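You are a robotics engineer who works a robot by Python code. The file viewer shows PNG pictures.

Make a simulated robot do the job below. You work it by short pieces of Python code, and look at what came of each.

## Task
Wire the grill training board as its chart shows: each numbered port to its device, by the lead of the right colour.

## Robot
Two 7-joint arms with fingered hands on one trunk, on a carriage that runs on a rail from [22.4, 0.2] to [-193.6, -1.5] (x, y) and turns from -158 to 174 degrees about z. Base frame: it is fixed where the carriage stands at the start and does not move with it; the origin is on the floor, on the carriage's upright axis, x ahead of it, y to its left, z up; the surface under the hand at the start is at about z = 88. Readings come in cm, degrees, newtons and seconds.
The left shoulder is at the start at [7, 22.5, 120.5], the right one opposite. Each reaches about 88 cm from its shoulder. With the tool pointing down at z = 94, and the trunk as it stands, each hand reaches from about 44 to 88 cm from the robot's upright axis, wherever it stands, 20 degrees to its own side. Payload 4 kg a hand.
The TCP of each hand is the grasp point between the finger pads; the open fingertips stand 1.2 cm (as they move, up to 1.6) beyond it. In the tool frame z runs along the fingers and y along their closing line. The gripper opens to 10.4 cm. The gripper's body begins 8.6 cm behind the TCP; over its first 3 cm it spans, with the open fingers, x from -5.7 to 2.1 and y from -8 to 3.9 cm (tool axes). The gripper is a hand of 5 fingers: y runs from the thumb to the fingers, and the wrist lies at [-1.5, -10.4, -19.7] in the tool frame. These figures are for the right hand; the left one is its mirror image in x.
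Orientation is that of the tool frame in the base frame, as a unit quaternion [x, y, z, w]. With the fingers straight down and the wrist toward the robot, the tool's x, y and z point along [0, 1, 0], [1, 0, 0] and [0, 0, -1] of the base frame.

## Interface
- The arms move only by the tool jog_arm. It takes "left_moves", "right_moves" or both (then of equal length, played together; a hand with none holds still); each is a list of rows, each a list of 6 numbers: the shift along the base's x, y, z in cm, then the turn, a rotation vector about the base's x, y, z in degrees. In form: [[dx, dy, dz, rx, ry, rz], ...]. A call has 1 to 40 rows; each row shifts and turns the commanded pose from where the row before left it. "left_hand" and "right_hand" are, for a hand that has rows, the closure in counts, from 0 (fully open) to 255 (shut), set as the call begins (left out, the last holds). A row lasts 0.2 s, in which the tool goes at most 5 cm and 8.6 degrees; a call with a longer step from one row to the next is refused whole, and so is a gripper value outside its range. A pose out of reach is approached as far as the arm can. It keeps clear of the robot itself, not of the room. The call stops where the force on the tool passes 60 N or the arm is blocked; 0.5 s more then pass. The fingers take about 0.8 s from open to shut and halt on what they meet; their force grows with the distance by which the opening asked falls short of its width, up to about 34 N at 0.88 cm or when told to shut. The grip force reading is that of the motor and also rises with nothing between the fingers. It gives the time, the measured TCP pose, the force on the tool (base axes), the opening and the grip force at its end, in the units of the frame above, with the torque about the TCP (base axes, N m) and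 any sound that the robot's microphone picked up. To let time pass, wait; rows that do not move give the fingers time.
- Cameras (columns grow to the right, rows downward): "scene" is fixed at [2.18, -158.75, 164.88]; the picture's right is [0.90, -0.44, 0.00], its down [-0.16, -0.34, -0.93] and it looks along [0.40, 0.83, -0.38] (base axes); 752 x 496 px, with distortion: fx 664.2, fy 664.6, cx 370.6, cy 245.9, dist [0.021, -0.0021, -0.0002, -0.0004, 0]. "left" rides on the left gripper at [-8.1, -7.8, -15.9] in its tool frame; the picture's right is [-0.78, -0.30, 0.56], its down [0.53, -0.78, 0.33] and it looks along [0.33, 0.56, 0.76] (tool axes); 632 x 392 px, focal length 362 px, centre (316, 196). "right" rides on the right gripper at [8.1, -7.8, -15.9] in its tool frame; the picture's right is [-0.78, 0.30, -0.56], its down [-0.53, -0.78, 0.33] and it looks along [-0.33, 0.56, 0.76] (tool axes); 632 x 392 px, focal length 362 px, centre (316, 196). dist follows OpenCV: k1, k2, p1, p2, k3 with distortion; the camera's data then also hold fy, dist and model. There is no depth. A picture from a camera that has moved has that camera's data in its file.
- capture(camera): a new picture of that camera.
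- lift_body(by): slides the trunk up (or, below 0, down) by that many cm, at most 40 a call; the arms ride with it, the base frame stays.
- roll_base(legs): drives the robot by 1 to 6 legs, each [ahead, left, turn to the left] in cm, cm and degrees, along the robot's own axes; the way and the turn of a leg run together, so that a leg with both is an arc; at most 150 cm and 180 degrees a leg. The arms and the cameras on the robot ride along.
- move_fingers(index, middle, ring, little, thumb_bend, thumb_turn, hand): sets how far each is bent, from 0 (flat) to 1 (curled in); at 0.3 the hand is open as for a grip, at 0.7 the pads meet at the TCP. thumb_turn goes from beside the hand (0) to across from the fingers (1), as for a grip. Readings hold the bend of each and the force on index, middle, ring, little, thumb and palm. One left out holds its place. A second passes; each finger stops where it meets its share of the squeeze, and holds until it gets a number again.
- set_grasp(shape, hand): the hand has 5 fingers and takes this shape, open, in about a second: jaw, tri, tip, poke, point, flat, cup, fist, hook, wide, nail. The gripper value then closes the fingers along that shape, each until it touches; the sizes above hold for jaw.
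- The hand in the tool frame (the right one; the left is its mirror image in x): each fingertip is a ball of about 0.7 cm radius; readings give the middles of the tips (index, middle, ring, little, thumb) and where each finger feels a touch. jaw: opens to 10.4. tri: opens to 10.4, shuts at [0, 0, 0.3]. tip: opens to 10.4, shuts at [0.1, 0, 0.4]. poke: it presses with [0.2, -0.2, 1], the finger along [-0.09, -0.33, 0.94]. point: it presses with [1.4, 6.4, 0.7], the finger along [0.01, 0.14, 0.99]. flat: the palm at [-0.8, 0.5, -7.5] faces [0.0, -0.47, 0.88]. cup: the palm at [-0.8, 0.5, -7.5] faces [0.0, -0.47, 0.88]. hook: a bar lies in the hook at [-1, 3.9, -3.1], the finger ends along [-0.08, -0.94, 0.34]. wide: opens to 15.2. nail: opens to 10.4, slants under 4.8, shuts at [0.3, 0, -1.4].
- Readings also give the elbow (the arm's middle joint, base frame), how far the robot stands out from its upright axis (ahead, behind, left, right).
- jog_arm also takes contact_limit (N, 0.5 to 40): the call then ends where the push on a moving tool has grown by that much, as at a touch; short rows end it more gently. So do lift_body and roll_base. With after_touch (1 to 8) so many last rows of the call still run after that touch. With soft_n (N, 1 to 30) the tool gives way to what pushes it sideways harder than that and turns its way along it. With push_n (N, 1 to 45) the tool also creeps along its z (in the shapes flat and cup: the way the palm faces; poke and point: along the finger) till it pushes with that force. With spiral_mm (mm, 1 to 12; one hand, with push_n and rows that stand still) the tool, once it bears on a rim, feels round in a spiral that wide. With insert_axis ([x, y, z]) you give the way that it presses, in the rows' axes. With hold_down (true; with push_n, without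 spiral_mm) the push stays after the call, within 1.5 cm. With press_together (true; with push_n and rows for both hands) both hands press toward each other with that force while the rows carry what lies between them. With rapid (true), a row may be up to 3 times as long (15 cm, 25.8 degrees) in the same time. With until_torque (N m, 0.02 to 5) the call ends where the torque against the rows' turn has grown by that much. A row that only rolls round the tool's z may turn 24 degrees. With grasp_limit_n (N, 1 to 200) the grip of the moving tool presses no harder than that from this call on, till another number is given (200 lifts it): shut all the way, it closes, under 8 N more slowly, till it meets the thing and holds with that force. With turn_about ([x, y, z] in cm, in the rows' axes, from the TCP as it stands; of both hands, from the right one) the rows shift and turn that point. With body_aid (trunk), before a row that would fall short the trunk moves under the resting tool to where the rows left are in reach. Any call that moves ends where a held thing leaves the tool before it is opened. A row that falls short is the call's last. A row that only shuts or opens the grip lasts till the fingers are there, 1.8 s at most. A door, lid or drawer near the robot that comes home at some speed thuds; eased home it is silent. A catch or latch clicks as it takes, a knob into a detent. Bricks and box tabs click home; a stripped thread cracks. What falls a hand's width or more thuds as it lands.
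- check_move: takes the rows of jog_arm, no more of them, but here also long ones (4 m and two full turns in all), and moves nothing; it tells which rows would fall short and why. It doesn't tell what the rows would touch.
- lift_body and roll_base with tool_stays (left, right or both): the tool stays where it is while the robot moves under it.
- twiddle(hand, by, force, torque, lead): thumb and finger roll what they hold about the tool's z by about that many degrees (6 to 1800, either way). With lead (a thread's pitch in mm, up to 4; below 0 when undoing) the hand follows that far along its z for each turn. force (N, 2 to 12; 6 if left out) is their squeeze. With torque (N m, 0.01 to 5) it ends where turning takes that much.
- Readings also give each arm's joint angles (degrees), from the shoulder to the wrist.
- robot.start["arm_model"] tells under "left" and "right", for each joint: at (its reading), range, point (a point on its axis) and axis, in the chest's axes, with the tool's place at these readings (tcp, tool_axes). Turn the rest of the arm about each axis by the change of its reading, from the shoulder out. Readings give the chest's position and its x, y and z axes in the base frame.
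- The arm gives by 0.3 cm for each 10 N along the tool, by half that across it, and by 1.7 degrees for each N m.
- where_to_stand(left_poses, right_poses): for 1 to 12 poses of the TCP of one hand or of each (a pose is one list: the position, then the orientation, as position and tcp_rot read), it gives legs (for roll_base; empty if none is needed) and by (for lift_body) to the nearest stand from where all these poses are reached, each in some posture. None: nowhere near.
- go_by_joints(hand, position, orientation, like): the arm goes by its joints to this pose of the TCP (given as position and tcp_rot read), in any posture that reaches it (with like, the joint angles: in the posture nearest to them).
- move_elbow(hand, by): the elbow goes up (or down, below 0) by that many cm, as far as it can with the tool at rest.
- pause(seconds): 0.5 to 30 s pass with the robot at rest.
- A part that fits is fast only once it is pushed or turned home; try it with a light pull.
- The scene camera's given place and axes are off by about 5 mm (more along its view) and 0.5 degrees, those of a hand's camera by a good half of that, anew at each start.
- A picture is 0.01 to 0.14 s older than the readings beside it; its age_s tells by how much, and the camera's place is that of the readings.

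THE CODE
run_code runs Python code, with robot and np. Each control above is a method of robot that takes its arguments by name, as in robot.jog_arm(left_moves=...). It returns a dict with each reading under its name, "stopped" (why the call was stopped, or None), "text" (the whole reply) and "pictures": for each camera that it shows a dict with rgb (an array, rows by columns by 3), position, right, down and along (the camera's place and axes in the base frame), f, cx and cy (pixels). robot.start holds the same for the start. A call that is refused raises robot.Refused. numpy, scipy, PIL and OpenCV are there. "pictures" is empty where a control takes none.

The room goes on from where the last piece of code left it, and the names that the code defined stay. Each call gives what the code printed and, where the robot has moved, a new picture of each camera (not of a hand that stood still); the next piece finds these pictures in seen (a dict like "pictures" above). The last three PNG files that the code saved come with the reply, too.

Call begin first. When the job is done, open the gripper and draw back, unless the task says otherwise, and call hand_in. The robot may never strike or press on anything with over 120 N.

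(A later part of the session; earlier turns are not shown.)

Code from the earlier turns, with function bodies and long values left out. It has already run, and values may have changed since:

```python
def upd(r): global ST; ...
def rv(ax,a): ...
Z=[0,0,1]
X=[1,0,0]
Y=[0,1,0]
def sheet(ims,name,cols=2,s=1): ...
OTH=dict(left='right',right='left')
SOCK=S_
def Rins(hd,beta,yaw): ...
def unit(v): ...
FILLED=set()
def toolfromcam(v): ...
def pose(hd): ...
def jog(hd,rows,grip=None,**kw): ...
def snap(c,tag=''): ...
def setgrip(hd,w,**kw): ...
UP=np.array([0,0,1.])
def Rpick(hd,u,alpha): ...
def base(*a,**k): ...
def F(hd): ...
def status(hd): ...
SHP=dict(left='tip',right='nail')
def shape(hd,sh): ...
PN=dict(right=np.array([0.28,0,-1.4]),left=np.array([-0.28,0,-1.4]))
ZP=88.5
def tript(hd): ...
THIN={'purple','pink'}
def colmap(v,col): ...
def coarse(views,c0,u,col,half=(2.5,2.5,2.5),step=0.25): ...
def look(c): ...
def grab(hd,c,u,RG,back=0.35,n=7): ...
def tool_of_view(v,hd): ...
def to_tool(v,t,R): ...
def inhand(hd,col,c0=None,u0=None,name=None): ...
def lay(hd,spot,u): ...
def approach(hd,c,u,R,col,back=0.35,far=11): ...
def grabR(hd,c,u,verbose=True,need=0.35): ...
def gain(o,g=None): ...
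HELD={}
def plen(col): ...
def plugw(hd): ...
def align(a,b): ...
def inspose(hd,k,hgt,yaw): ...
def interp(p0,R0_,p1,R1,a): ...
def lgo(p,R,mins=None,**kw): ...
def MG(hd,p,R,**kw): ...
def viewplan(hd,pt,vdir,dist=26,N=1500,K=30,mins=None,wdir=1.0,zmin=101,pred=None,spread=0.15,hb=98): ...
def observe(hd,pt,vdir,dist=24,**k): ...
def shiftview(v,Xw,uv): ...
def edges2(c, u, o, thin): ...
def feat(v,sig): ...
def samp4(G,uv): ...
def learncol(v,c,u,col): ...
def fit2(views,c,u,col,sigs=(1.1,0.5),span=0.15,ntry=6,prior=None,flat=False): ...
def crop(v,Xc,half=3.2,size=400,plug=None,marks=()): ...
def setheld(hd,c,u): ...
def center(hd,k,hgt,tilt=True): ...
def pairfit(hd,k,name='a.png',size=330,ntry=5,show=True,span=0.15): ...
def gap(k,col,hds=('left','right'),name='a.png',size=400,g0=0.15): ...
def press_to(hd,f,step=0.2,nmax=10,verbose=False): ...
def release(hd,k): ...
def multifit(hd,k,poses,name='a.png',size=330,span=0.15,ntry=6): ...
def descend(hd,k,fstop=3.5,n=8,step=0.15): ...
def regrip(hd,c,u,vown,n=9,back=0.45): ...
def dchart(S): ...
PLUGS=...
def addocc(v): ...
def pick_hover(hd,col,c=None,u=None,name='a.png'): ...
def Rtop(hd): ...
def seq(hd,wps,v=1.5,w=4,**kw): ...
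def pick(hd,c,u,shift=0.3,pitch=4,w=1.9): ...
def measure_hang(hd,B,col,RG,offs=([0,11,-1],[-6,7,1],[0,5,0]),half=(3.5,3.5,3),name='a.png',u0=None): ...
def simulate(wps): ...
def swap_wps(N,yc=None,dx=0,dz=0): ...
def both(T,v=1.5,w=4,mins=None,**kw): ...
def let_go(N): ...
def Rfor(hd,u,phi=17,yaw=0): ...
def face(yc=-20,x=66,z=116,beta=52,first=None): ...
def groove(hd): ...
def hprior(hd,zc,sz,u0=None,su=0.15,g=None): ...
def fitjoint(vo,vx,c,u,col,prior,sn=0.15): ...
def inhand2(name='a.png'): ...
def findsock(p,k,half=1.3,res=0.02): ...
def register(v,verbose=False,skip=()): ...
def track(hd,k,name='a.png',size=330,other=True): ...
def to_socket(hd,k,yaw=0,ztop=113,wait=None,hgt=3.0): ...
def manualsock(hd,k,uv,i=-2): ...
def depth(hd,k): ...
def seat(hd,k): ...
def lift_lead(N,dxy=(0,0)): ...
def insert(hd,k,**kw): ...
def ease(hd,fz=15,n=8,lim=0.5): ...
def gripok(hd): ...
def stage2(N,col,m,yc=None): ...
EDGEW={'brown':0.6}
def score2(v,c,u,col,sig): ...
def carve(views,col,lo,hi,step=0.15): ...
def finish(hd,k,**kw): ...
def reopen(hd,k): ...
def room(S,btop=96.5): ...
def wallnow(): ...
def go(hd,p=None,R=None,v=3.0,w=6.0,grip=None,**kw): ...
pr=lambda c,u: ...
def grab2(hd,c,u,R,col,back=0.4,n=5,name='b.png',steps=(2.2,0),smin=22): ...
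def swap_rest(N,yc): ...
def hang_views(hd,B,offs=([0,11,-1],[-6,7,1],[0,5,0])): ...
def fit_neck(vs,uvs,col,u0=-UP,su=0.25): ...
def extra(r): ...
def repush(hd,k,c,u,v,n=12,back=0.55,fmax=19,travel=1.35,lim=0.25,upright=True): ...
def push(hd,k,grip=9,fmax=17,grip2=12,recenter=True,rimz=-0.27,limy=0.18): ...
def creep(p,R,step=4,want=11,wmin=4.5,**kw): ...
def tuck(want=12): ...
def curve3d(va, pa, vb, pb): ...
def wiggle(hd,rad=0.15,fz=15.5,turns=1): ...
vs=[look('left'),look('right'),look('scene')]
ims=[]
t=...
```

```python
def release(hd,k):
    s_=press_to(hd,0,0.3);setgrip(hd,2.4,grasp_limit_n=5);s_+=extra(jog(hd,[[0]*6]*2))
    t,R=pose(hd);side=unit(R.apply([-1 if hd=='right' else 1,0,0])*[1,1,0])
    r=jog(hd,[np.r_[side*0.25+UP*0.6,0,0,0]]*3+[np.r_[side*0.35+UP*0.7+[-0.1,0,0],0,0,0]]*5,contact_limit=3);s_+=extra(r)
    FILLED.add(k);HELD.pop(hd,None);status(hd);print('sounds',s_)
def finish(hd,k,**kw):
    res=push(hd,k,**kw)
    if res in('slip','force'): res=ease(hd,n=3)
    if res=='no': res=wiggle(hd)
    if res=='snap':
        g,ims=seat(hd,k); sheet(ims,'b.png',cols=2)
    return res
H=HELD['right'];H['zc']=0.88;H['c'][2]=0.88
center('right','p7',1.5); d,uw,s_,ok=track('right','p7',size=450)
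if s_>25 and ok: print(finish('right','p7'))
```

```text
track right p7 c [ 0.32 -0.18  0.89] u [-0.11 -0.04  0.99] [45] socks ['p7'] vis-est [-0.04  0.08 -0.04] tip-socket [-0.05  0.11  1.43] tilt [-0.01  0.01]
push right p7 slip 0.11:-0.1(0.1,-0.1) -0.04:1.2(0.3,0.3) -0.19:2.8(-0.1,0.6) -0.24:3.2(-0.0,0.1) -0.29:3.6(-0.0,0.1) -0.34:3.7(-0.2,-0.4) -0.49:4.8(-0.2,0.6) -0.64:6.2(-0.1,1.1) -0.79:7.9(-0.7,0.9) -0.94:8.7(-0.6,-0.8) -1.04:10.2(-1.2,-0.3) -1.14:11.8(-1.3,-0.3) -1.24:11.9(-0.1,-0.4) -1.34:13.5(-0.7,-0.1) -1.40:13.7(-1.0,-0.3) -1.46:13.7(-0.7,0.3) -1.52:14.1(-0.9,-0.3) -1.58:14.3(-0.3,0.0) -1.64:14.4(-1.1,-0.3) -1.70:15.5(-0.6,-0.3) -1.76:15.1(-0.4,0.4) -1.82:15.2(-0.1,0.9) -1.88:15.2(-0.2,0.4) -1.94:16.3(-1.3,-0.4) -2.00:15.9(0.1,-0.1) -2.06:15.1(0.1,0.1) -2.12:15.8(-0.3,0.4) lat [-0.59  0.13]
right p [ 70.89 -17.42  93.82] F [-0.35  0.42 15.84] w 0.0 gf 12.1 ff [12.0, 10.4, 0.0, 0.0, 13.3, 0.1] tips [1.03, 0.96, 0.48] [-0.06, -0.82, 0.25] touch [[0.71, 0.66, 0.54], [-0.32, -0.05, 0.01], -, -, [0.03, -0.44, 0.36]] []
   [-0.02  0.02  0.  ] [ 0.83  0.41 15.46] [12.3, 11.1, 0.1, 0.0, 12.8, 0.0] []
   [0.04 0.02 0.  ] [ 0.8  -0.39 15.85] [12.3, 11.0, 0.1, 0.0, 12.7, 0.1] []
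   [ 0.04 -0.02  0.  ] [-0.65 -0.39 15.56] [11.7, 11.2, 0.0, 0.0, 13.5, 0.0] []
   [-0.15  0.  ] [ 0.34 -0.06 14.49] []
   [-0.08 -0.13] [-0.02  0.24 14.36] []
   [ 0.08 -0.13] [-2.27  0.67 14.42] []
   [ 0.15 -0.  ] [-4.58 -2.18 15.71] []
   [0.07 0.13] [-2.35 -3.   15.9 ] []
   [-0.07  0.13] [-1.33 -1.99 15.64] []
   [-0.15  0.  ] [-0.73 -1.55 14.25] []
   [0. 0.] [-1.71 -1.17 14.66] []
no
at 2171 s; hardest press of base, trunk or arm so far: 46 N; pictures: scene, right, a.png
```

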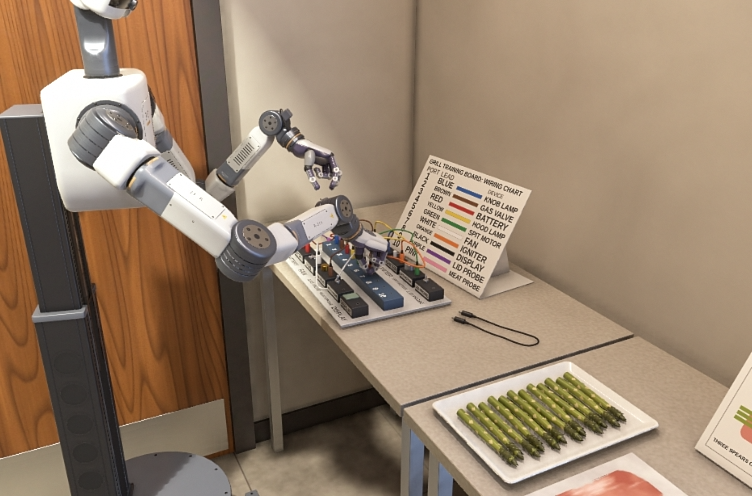

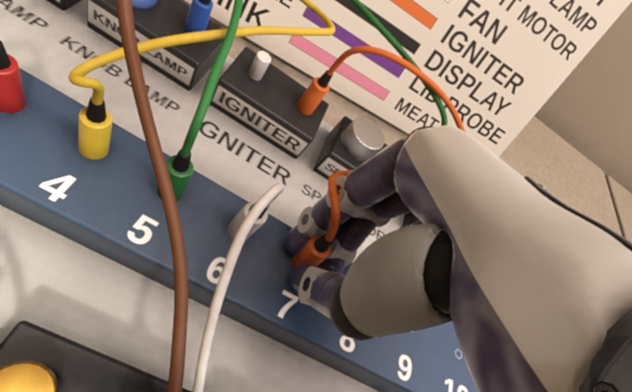

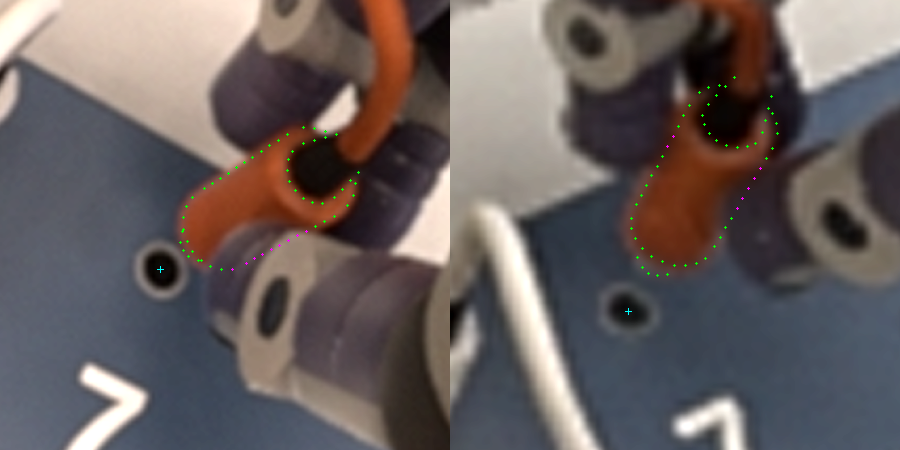

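```python
q=reopen('right','p7')
```

```text
standing [0.18 0.14 2.04] [-0.06 -0.06 -1.  ] [54, 41] []
at 2177 s; hardest press of base, trunk or arm so far: 46 N; pictures: scene, right, a.png
```

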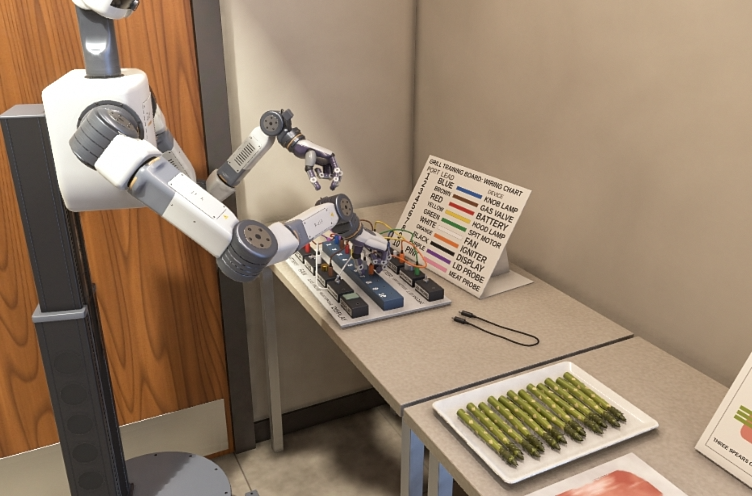

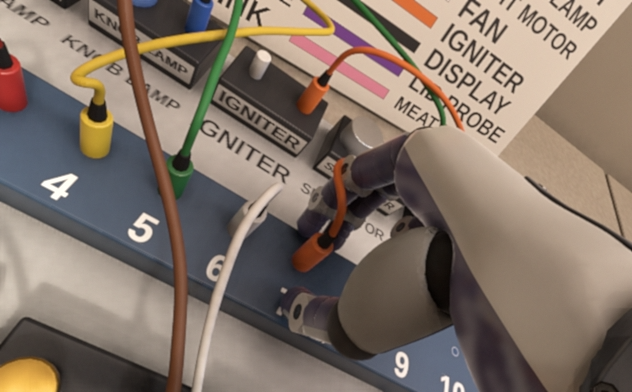

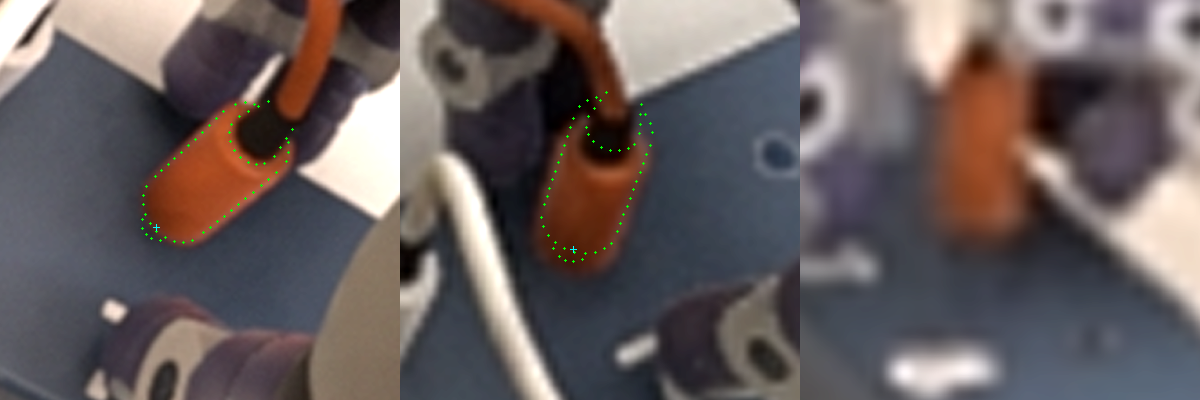

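```python
def standing(hd,k,col):
    vo,vx=look(hd),look(OTH[hd]);print('reg',vo.get('socks'),vx.get('socks'))
    pr=lambda c,u:(np.linalg.norm((c+u*(c[2]-SOCK[k][2])/-u[2]-SOCK[k])[:2])/0.05)**2+(np.linalg.norm(u[:2])/0.08)**2
    c,u,s_,vo2,n=fitjoint(vx,vo,SOCK[k]+UP*1.75,-UP,col,pr,sn=0.25 if vo['nreg']<2 else 0.08);print('standing',c-SOCK[k],u,s_,'own shift',n)
    sheet([crop(v,SOCK[k]+UP*1.5,3,400,plug=(c,u,col in THIN),marks=[SOCK[k]]) for v in(vo2,vx)],'a.png',cols=2)
    return c,u,vo2
q=standing('right','p7','orange')
```

```text
reg [] ['p8']
standing [0.12 0.15 1.69] [-0.06 -0.08 -1.  ] [55, 56] own shift [-0.25  0.15]
at 2177 s; hardest press of base, trunk or arm so far: 46 N; pictures: a.png
```

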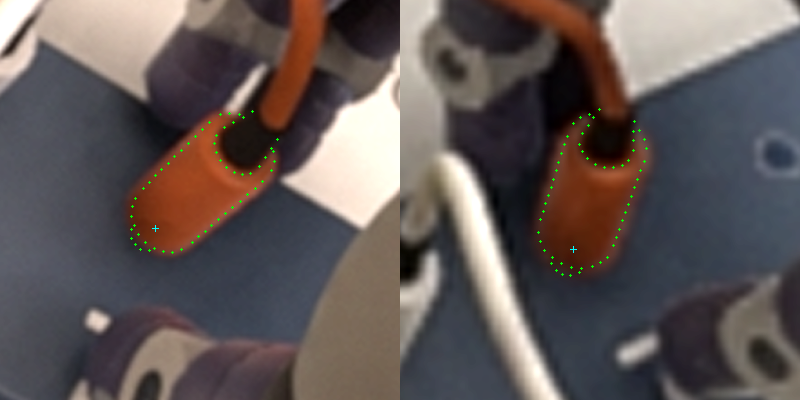

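```python
t,R=pose('right');go('right',t+[0,0,0.2],rv(Y,-2.5)*rv(X,3)*R,v=0.5)
q=standing('right','p7','orange')
res=repush('right','p7',*q,n=11,travel=1.5)
```

```text
reg [] ['p8']
standing [0.13 0.14 1.67] [-0.07 -0.07 -1.  ] [55, 57] own shift [-0.23  0.09]
regrip shift [0.56 0.11 0.4 ]
right p [ 71.38 -17.37  94.59] F [-0.59 -1.35  0.55] w 0.03 gf 11.3 ff [6.5, 7.4, 0.0, 0.0, 9.6, 0.1] tips [0.87, 0.65, 0.48] [-0.02, -1.21, 0.28] touch [[0.65, 0.42, 0.47], [-0.5, -0.07, 1.02], -, -, [0.21, -0.64, 0.45]] []
repush snap 0.15:2.9(-0.6,-2.7) 0.30:3.9(-0.6,-1.8) 0.45:5.0(-0.9,-1.6) 0.60:6.5(-1.3,-3.4) 0.75:8.9(-1.6,-3.8) 0.85:9.9(-1.6,-3.1) 0.95:10.0(-2.8,-2.3) 1.05:12.2(-3.9,-2.0) 1.15:12.3(-4.0,-2.5) 1.25:12.5(-3.8,-1.4) [ 0.   -0.23]
right p [ 71.4  -17.62  93.67] F [-3.78 -1.36 12.52] w 0.08 gf 10.7 ff [8.5, 6.0, 0.1, 0.0, 14.4, 0.0] tips [0.92, 0.71, 0.5] [0.08, -1.22, 0.31] touch [[0.71, 0.43, 0.45], [-0.42, -0.08, 0.43], -, -, [0.15, -0.68, 0.39]] ['heard: snap']
seated at [-4.24 -2.25 12.62] []
right p [ 70.94 -20.12  99.56] F [-0.3 -0.3  0.1] w 2.4 gf 0.0 ff [0.0, 0.1, 0.0, 0.0, 0.1, 0.0] tips [0.99, 2.0, 0.45] [0.01, -2.19, 0.3] touch None []
sounds []
gap p7 0.28 per view [0.16 0.62] [47. 40.]
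at 2196 s; hardest press of base, trunk or arm so far: 46 N; pictures: scene, right, a.png, b.png
```

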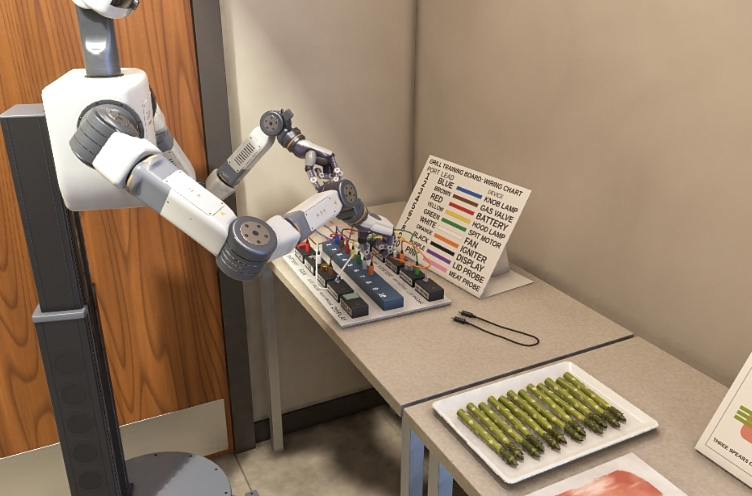

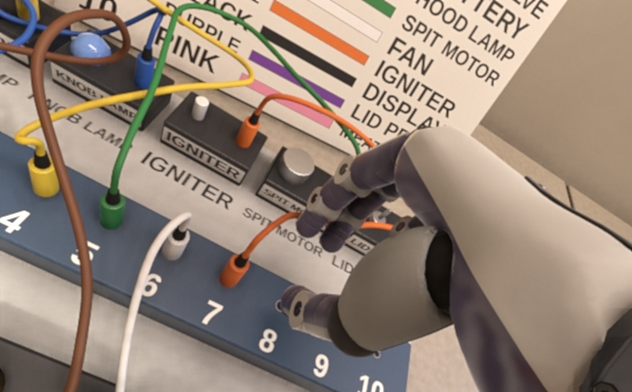

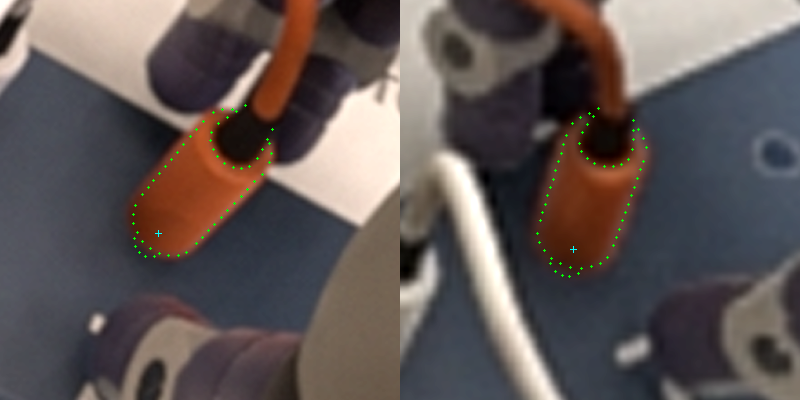

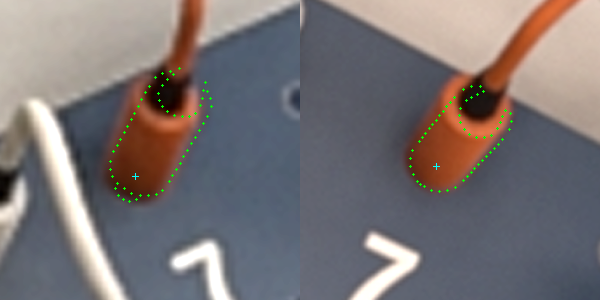

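```python
t,R=pose('right'); print(MG('right',t+[-1,0,5],R,mins=dict(board=-3),contact_limit=3,v=1),MG('right',t+[-3,-10,14],R,contact_limit=3),MG('right',[62,-42,116],Rins('right',20,0)))
tuck(16);print(base(3,-18,133,order='xhz'),wallnow());tuck(16)
N,T,col='left','right','purple'
def hover_left(col):
    if SHP['left']!='nail':shape('left','nail')
    setgrip('left',2.2,grasp_limit_n=5)
    c,u=PLUGS[col];c=np.r_[c,ZP];u=unit(np.r_[u,0]);R=Rpick('left',u,0);ph=c-R.apply(PN['left'])+R.apply([0.5,-1,-9])
    t=pose('left')[0]
    ok=creep([ph[0]-3,ph[1]-2,max(112,t[2])],R,want=16,step=5) and creep(ph,R,want=16,step=5,mins=dict(board=0))
    if not ok:return None
    upd(robot.pause(seconds=0.5));v=addocc(snap('left'))
    c1,s1=max([coarse([v],c,rv(Z,a).apply(u),col,(1.5,1.5,0),0.15) for a in(-10,0,10)],key=lambda a:a[1])
    m=fit2([v],c1,u,col,flat=True,ntry=4);print(m);sheet([crop(v,m[0],3,300,plug=(m[0],m[1],col in THIN))],'a.png',cols=1);return m
m=hover_left(col)
```

```text
True True True
True 12.2
creep wall [8.0, 8.5, 9.2, 6.4] [35.0, 21.9, 3.6, 105.6, 11.9, -105.3, 14.0]
creep wall [9.8, 9.8, 9.6, 9.4] [22.8, 12.8, 11.6, 91.6, 4.4, -79.7, 5.3]
(array([74.19, 17.58, 88.5 ]), array([ 0.02, -1.  ,  0.  ]), [46])
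at 2228 s; hardest press of base, trunk or arm so far: 46 N; pictures: scene, right, left, a.png
```

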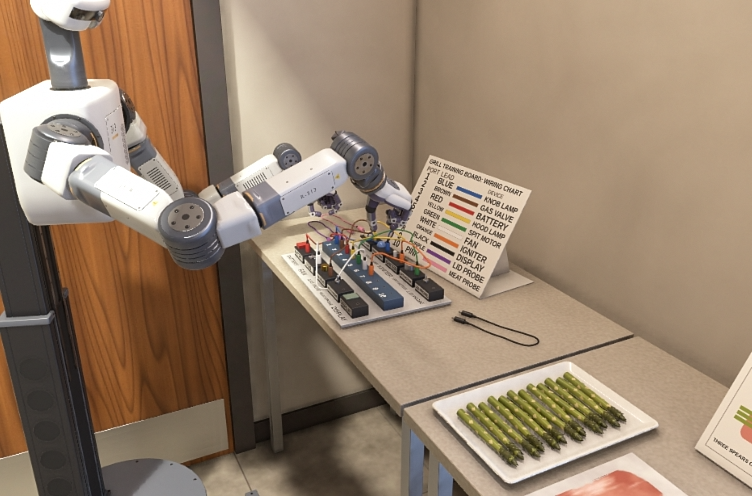

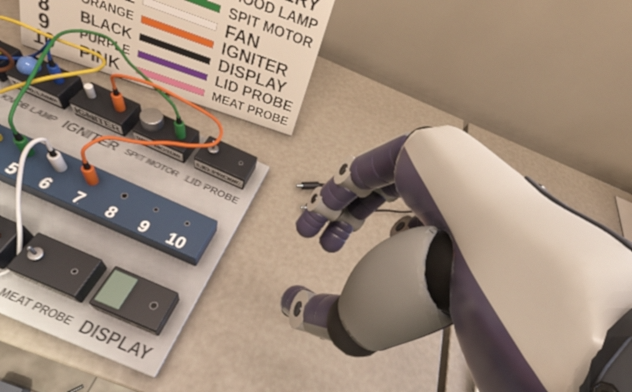

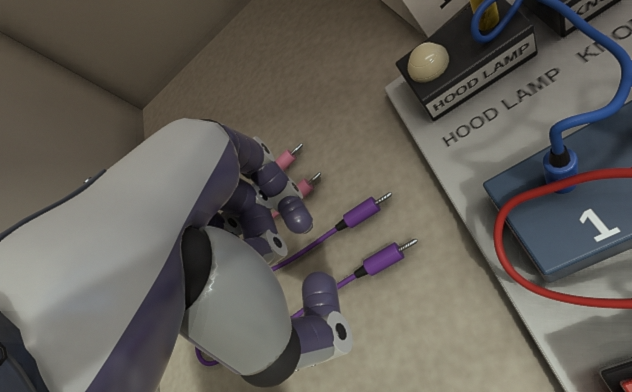

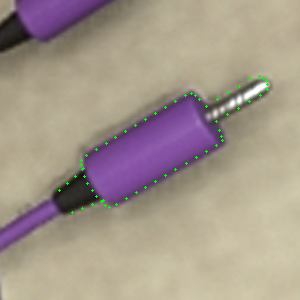

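```python
ok=pick(N,m[0],m[1]);print(ok,wallnow())
if ok:
    ok=base(None,None,141,stay=None,mins=dict(table=-3,board=-1))
    t,R=pose(N);Ra=rv(Y,-20)*Rins(N,10,10)
    ok=ok and creep([76,15,110],interp(t,R,t,Ra,0.4)[1],want=16,step=5)
    ok=ok and creep([78,13,122],interp(t,R,t,Ra,0.8)[1],want=16,step=5)
    ok=ok and creep([80,11,134],Ra,want=16,step=5)
    status(N)
```

```text
STOPPED: stopped in row 10 (left hand): the force on the tool changed by as much as was asked; the commanded pose now lies on the row's line, as far along as the tool got
nail tips z [88.98 88.79]
left p [74.11 17.82 88.38] F [ 0.16  0.13 -0.08] w 0.68 gf 5.2 ff [4.0, 0.0, 0.0, 0.0, 4.0, 0.0] tips [-0.31, 0.92, -1.33] [-0.32, -1.23, -1.64] touch [[-0.39, 0.47, -1.34], -, -, -, [-0.3, -0.74, -1.47]] []
True 8.8
creep wall [8.6, 8.7, 8.8] [25.5, 14.9, 8.1, 94.5, 9.2, -74.3, 6.8]
creep wall [8.7, 9.0, 9.3] [36.8, 16.9, 7.6, 97.3, 14.9, -82.1, 4.6]
creep wall [9.7, 10.1, 10.7] [53.1, 17.9, 4.5, 92.8, 16.7, -90.1, 4.4]
left p [ 80.03  11.12 134.09] F [ 0.  -0.3  0. ] w 0.63 gf 5.4 ff [3.9, 0.1, 0.0, 0.1, 4.1, 0.0] tips [-0.4, 0.86, -1.28] [-0.34, -1.32, -1.51] touch [[-0.38, 0.38, -1.16], -, -, -, [-0.27, -0.73, -1.28]] []
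at 2256 s; hardest press of base, trunk or arm so far: 46 N; pictures: scene, right, left
```

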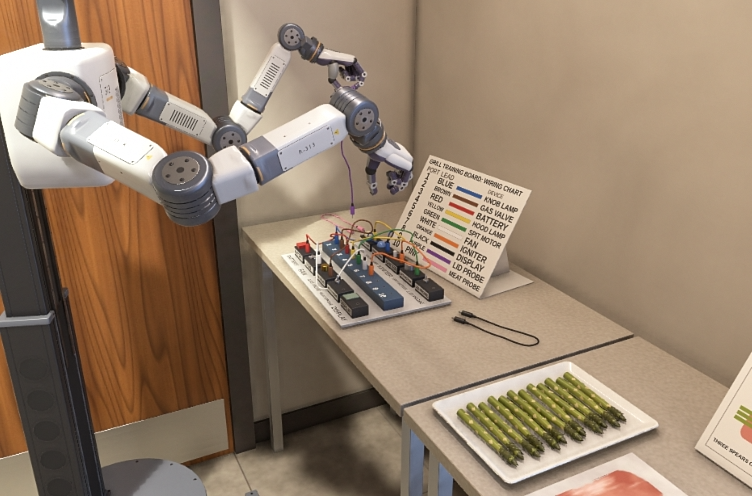

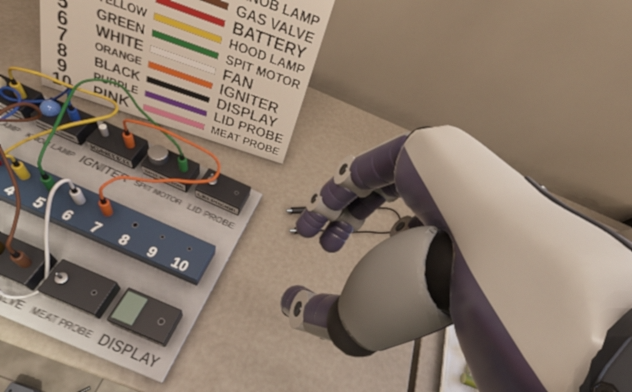

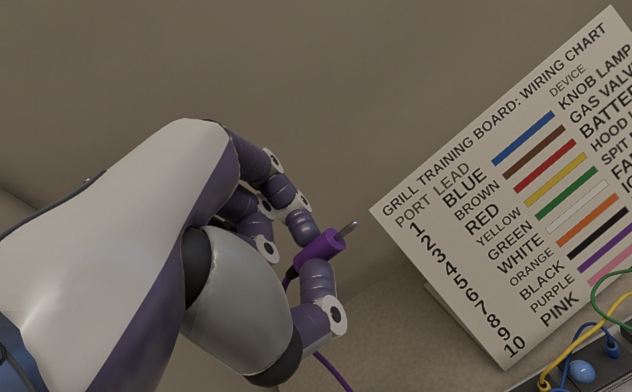

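```python
def carry_left(col):
    N,T='left','right';t=pose(N)[0];Ra=rv(Y,-20)*Rins(N,10,10)
    ok=MG(T,[62,-44,118],Rins(T,20,0))
    ok=ok and creep([78,7,145],Ra,want=16,step=5) and creep([74,0,150.5],Ra,want=16,step=5)
    ok=ok and creep([68,-12,151],interp(t,Ra,t,Rtop(N),0.5)[1],want=16,step=6) and creep([64,-24,149.5],Rtop(N),want=16,step=6)
    ok=ok and base(8,-13,None,order='xh');print(ok,wallnow())
    if not ok:return None
    upd(robot.pause(seconds=20))
    if SHP[T]!='tri':shape(T,'tri')
    setgrip(T,3.6,grasp_limit_n=5)
    return measure_hang(T,pose(N)[0]+[1.4,4.2,-38.2],col,Rins(T,20,0))
m=carry_left(col)
```

```text
creep wall [11.8, 12.8, 13.8] [68.8, 15.0, -1.0, 89.2, 14.2, -100.8, 8.3]
creep wall [15.1, 16.3] [77.7, 12.0, -12.1, 88.1, 14.6, -106.1, 19.5]
creep wall [15.9, 17.2, 17.1] [76.6, 7.7, -22.6, 95.8, 20.1, -103.8, 46.9]
creep wall [16.7, 16.4, 16.9] [80.8, 9.8, -44.6, 95.2, 26.6, -87.2, 80.4]
True 16.1
hang purple coarse 2.13 -> [ 65.73 -19.79 111.37] [-0.    0.02 -1.  ] [53, 50, 50] from upper [  1.89   4.43 -38.23]
at 2307 s; hardest press of base, trunk or arm so far: 46 N; pictures: scene, right, left, a.png
```

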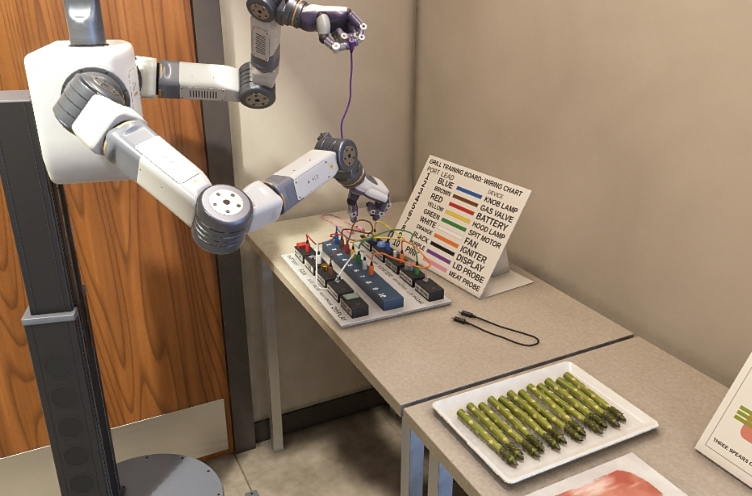

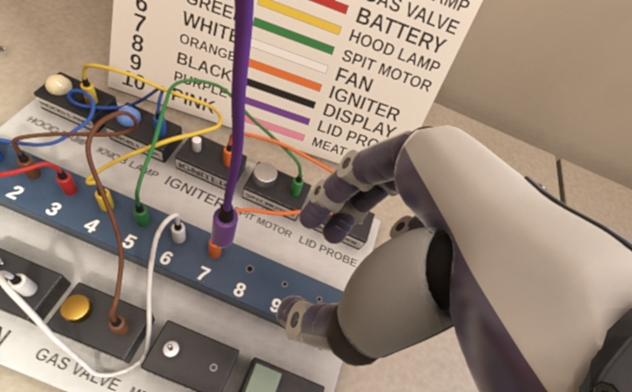

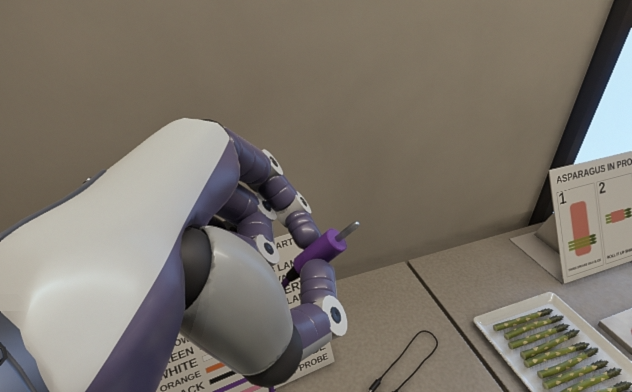

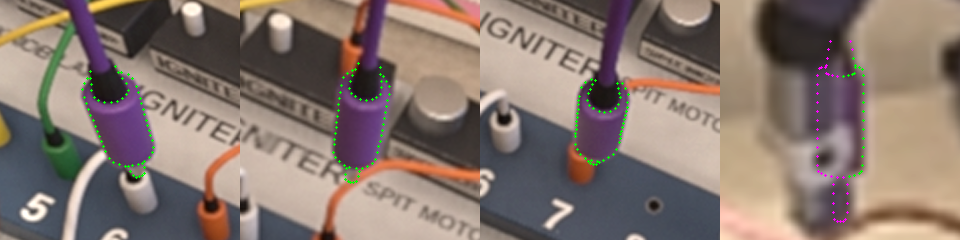

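```python
ok=grab2(T,m[0],m[1],Rfor(T,m[1]),col);print(ok)
if ok:
    tuck(22);a=swap_rest(N,-30)
    if a is not None:
        upd(robot.pause(seconds=4));m=measure_hang(N,a[0]+[1.5,0,-0.5],col,Rins(N,20,0),u0=a[1],half=(4.5,3.5,3))
```

```text
pre-close offset [0.02 0.02 0.01] [46]
right p [ 65.83 -20.13 112.03] F [ 0.07 -0.09  0.09] w 0.19 gf 5.1 ff [4.3, 3.1, 0.1, 0.1, 5.5, 0.1] tips [0.93, 0.86, 0.44] [-0.05, -1.09, 0.34] touch [[0.58, 0.56, 0.38], [-0.41, 0.49, 0.72], -, -, [0.04, -0.4, 0.37]] []
   mid [-0.82, 0.78, 0.39]
True
wall 9.5
wall 14.7
wall 18.9
right p [ 64.5  -28.   143.04] F [-0.6  0.5 -0.6] w 0.2 gf 4.0 ff [4.3, 2.9, 0.0, 0.0, 5.0, 0.1] tips [0.92, 0.94, 0.4] [-0.05, -1.09, 0.34] touch [[0.53, 0.62, 0.35], [-0.41, 0.51, 0.82], -, -, [0.16, -0.53, 0.39]] []
left p [ 62.08 -25.   113.62] F [-0.7  0.9  0.3] w 0.52 gf 5.0 ff [4.5, 0.1, 0.0, 0.0, 4.2, 0.0] tips [-0.4, 0.86, -1.28] [-0.34, -1.32, -1.51] touch [[-0.37, 0.46, -1.22], -, -, -, [-0.23, -0.74, -1.22]] []
right p [ 67.5  -36.99 143.1 ] F [ 0.05  0.12 -0.16] w 0.2 gf 3.9 ff [4.2, 2.9, 0.0, 0.0, 4.9, 0.1] tips [0.92, 0.94, 0.4] [-0.05, -1.09, 0.34] touch [[0.58, 0.61, 0.36], [-0.34, 0.47, 0.74], -, -, [0.09, -0.47, 0.46]] []
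hang purple coarse 2.43 -> [ 65.87 -32.01 111.23] [-0.11  0.   -0.99] [54, 57, 53] from upper [ -1.62   4.97 -31.87]
at 2354 s; hardest press of base, trunk or arm so far: 46 N; pictures: scene, right, left, b.png, a.png
```

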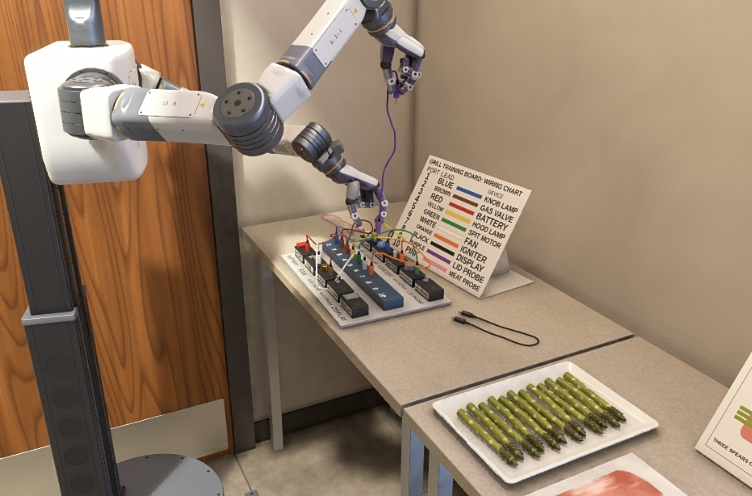

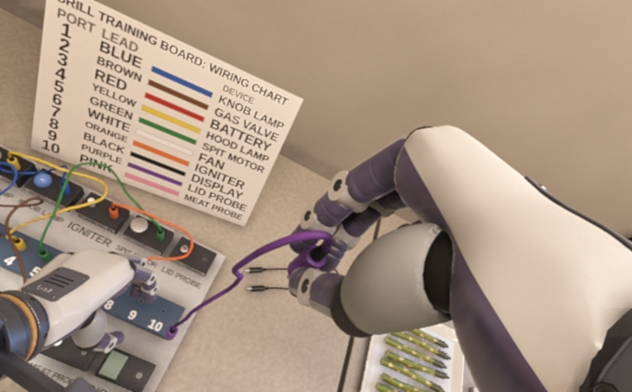

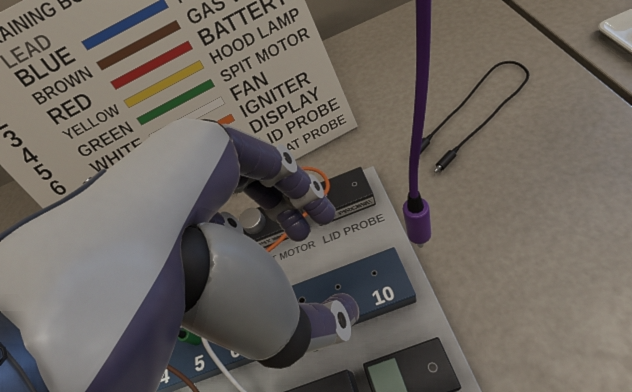

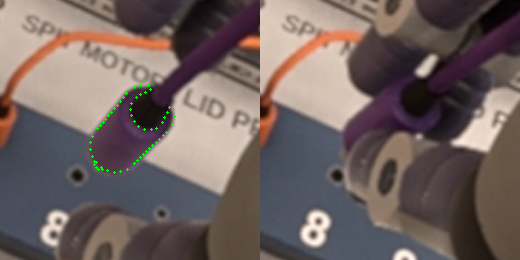

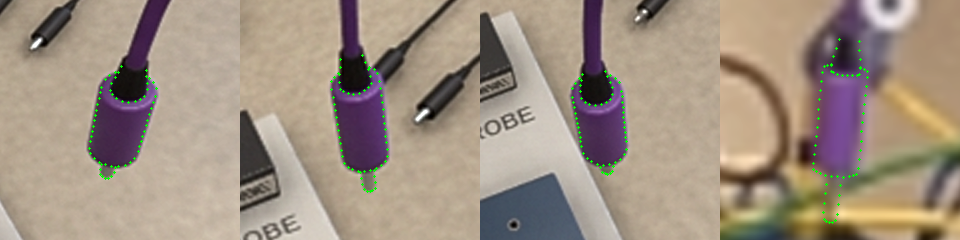

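```python
ok=grab2(N,m[0],m[1],Rfor(N,m[1]),col)
if ok:
    print(face(yc=-26)); print(inhand2()); status('left'); status('right'); print(wallnow())
```

```text
pre-close offset [ 0.02 -0.07 -0.03] [41]
left p [ 66.02 -31.94 111.96] F [0.   0.16 0.03] w 0.26 gf 3.4 ff [2.1, 2.3, 0.0, 0.0, 4.0, 0.1] tips [-0.89, 0.17, 0.37] [-0.01, -1.61, 0.36] touch [[-0.5, -0.08, 0.22], [0.51, 0.01, 0.47], -, -, [0.0, -1.1, 0.28]] []
   mid [0.76, 0.37, 0.43]
True
in hand left [ 0.3  -0.37  0.74] [0.27 0.01 0.96] [23, 45] shift [0.16 0.04] groove [ 0.11 -0.4 ]
in hand right [0.16 0.17 0.81] [-0.15 -0.06  0.99] [37, 40] shift [ 0.07 -0.06] groove [0.12 0.08]
{'left': [23, 45], 'right': [37, 40]}
left p [ 66.09 -18.08 116.06] F [ 0.02  0.63 -0.67] w 0.37 gf 2.7 ff [1.2, 2.6, 0.0, 0.0, 3.5, 0.1] tips [-0.85, 0.29, 0.39] [0.03, -1.58, 0.27] touch [[-0.56, -0.12, 0.31], [0.51, -0.02, 0.49], -, -, [0.04, -1.02, 0.31]] []
right p [ 66.08 -34.07 116.  ] F [-0.1  -0.07 -0.07] w 0.2 gf 4.0 ff [4.1, 2.7, 0.0, 0.0, 4.8, 0.0] tips [0.92, 0.94, 0.4] [-0.05, -1.09, 0.34] touch [[0.55, 0.57, 0.4], [-0.43, 0.51, 0.68], -, -, [0.11, -0.36, 0.38]] []
10.1
at 2371 s; hardest press of base, trunk or arm so far: 46 N; pictures: scene, right, left, b.png, a.png
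```

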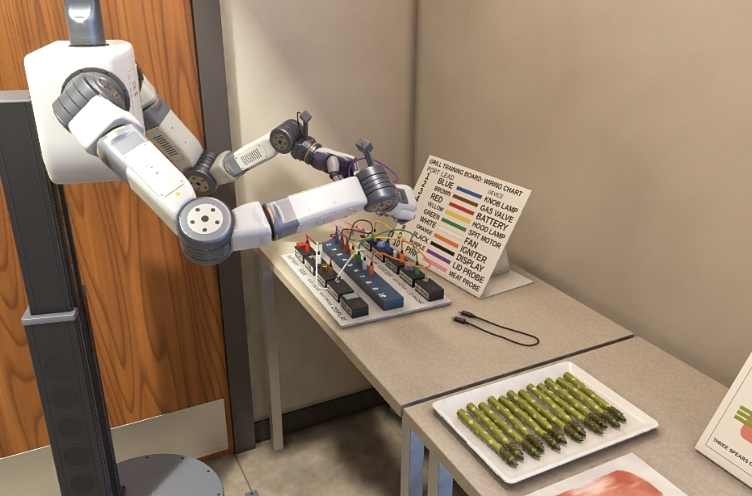

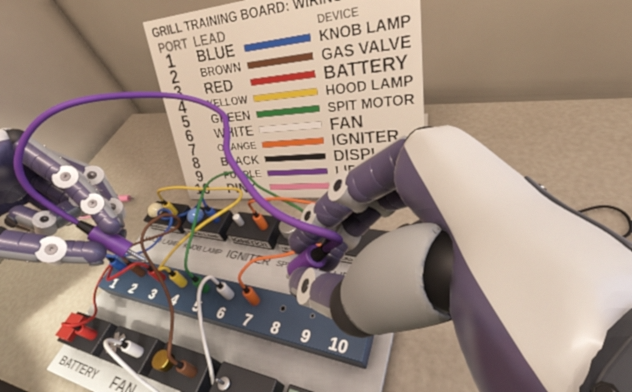

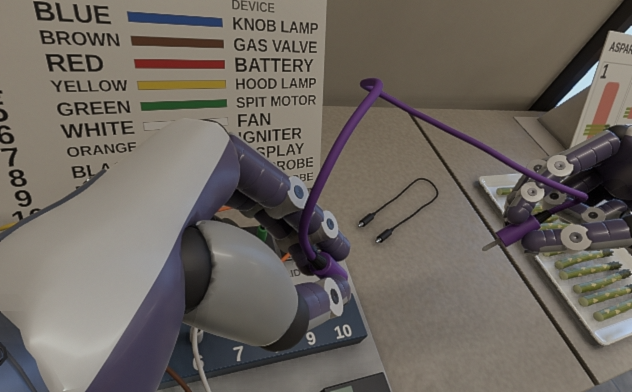

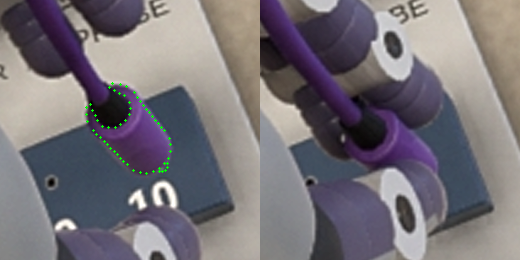

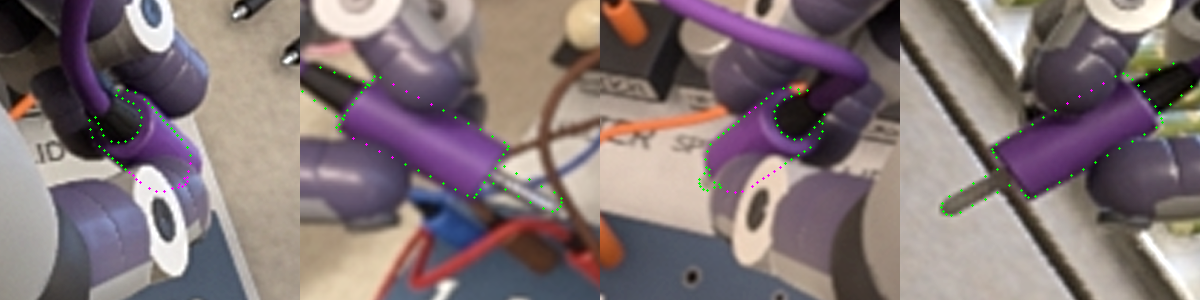

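```python
EDGEW['purple']=0.4
hd='left';V={h_:addocc(snap(h_)) for h_ in OTH};t,R=toolfromcam(V[hd]);vo,vx=to_tool(V[hd],t,R),to_tool(V[OTH[hd]],t,R);ims=[];res=[]
for cx,ux in((0.1,0.12),(0.18,0.2)):
    un=unit([ux,0.0,1]);c,u,s_,vx2,n=fitjoint(vo,vx,np.array([cx,-0.38,0.76]),un,'purple',hprior(hd,0.76,0.12,un,0.12));print(c,u,s_,n);res.append((sum(s_),c,u))
    ims.append(crop(vo,np.array([0,0,1.0]),2.2,400,plug=(c,u,True)))
sheet(ims,'b.png',cols=2);_,c,u=max(res,key=lambda a:a[0]);H=HELD[hd];H['c'],H['u'],H['zc'],H['u0']=c,u,c[2],u.copy()
tuck(18)
print(both({'left':([72,-17,119],Rins('left',35,5)),'right':([73,-33,117],Rins('right',30,5))}),wallnow())
print(base(19,-10,134,order='zxh'),wallnow())
print(to_socket('right','lid',yaw=5,wait=[-7,15,114],ztop=110),wallnow())
print(track('right','lid',size=450))
```

```text
[ 0.19 -0.46  0.78] [ 0.2  -0.04  0.98] [30, 39] [0.11 0.05]
[ 0.2  -0.46  0.77] [ 0.21 -0.03  0.98] [30, 39] [0.1  0.05]
True 13.5
True 14.2
True 9.3
track right lid c [0.16 0.15 0.81] u [-0.13 -0.06  0.99] [39] socks ['lid'] vis-est [-0.08  0.03 -0.04] tip-socket [-0.14  0.08  2.98] tilt [0.   0.02]
(array([-0.14,  0.08,  2.98]), array([ 0.  ,  0.02, -1.  ]), 39, True)
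at 2388 s; hardest press of base, trunk or arm so far: 46 N; pictures: scene, right, left, b.png, a.png
```

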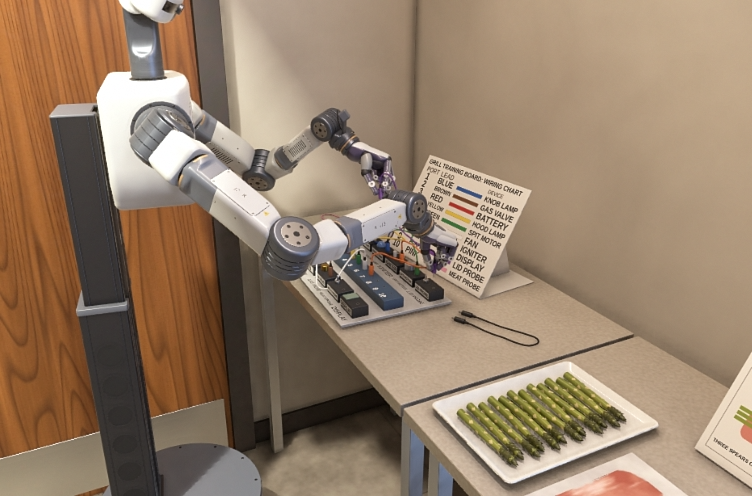

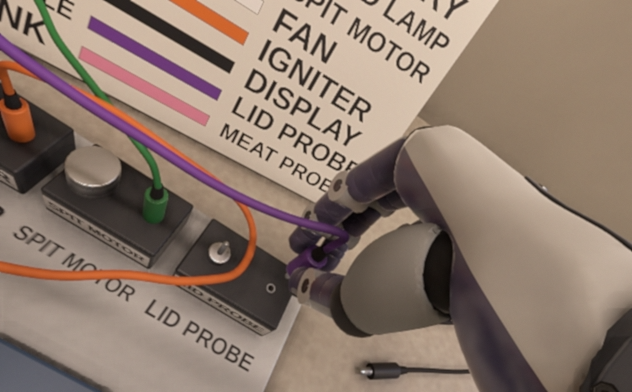

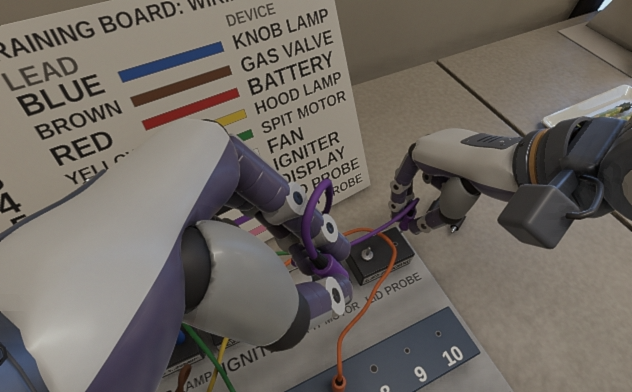

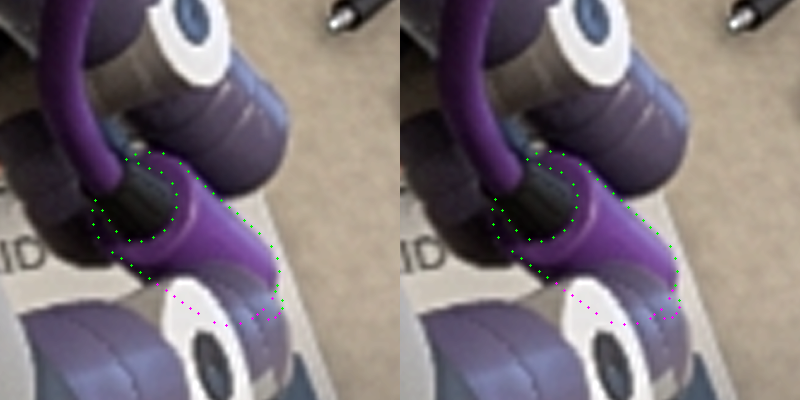

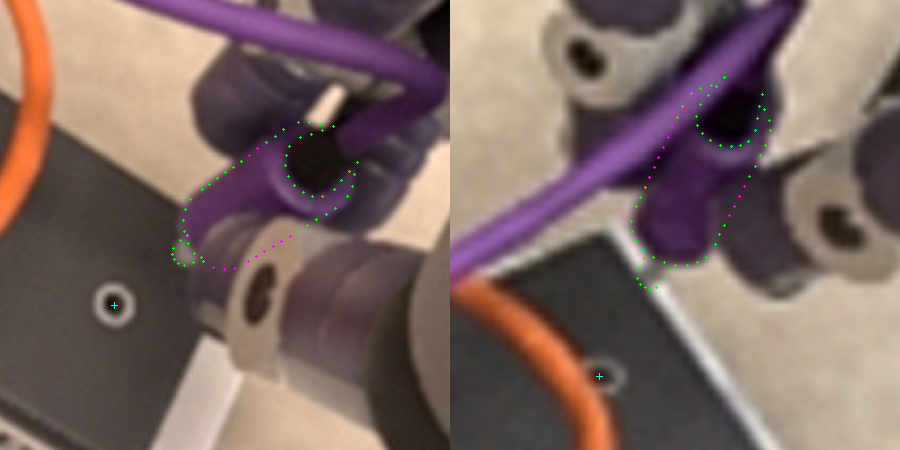

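```python
center('right','lid',1.6); d,uw,s_,ok=track('right','lid',size=450,name=None);ims=list(HELD['right']['ims'])
center('right','lid',0.9); d,uw,s_,ok=track('right','lid',size=450,name=None);sheet(ims+HELD['right']['ims'],'a.png',cols=2)
```

```text
track right lid c [0.17 0.15 0.81] u [-0.13 -0.05  0.99] [38] socks ['lid'] vis-est [ 0.11 -0.01  0.06] tip-socket [0.15 0.01 1.67] tilt [0.01 0.01]
track right lid c [0.21 0.13 0.81] u [-0.11 -0.05  0.99] [37] socks ['lid'] vis-est [0.02 0.   0.01] tip-socket [-0.02  0.1   0.91] tilt [-0.01  0.02]
at 2390 s; hardest press of base, trunk or arm so far: 46 N; pictures: scene, right, a.png
```

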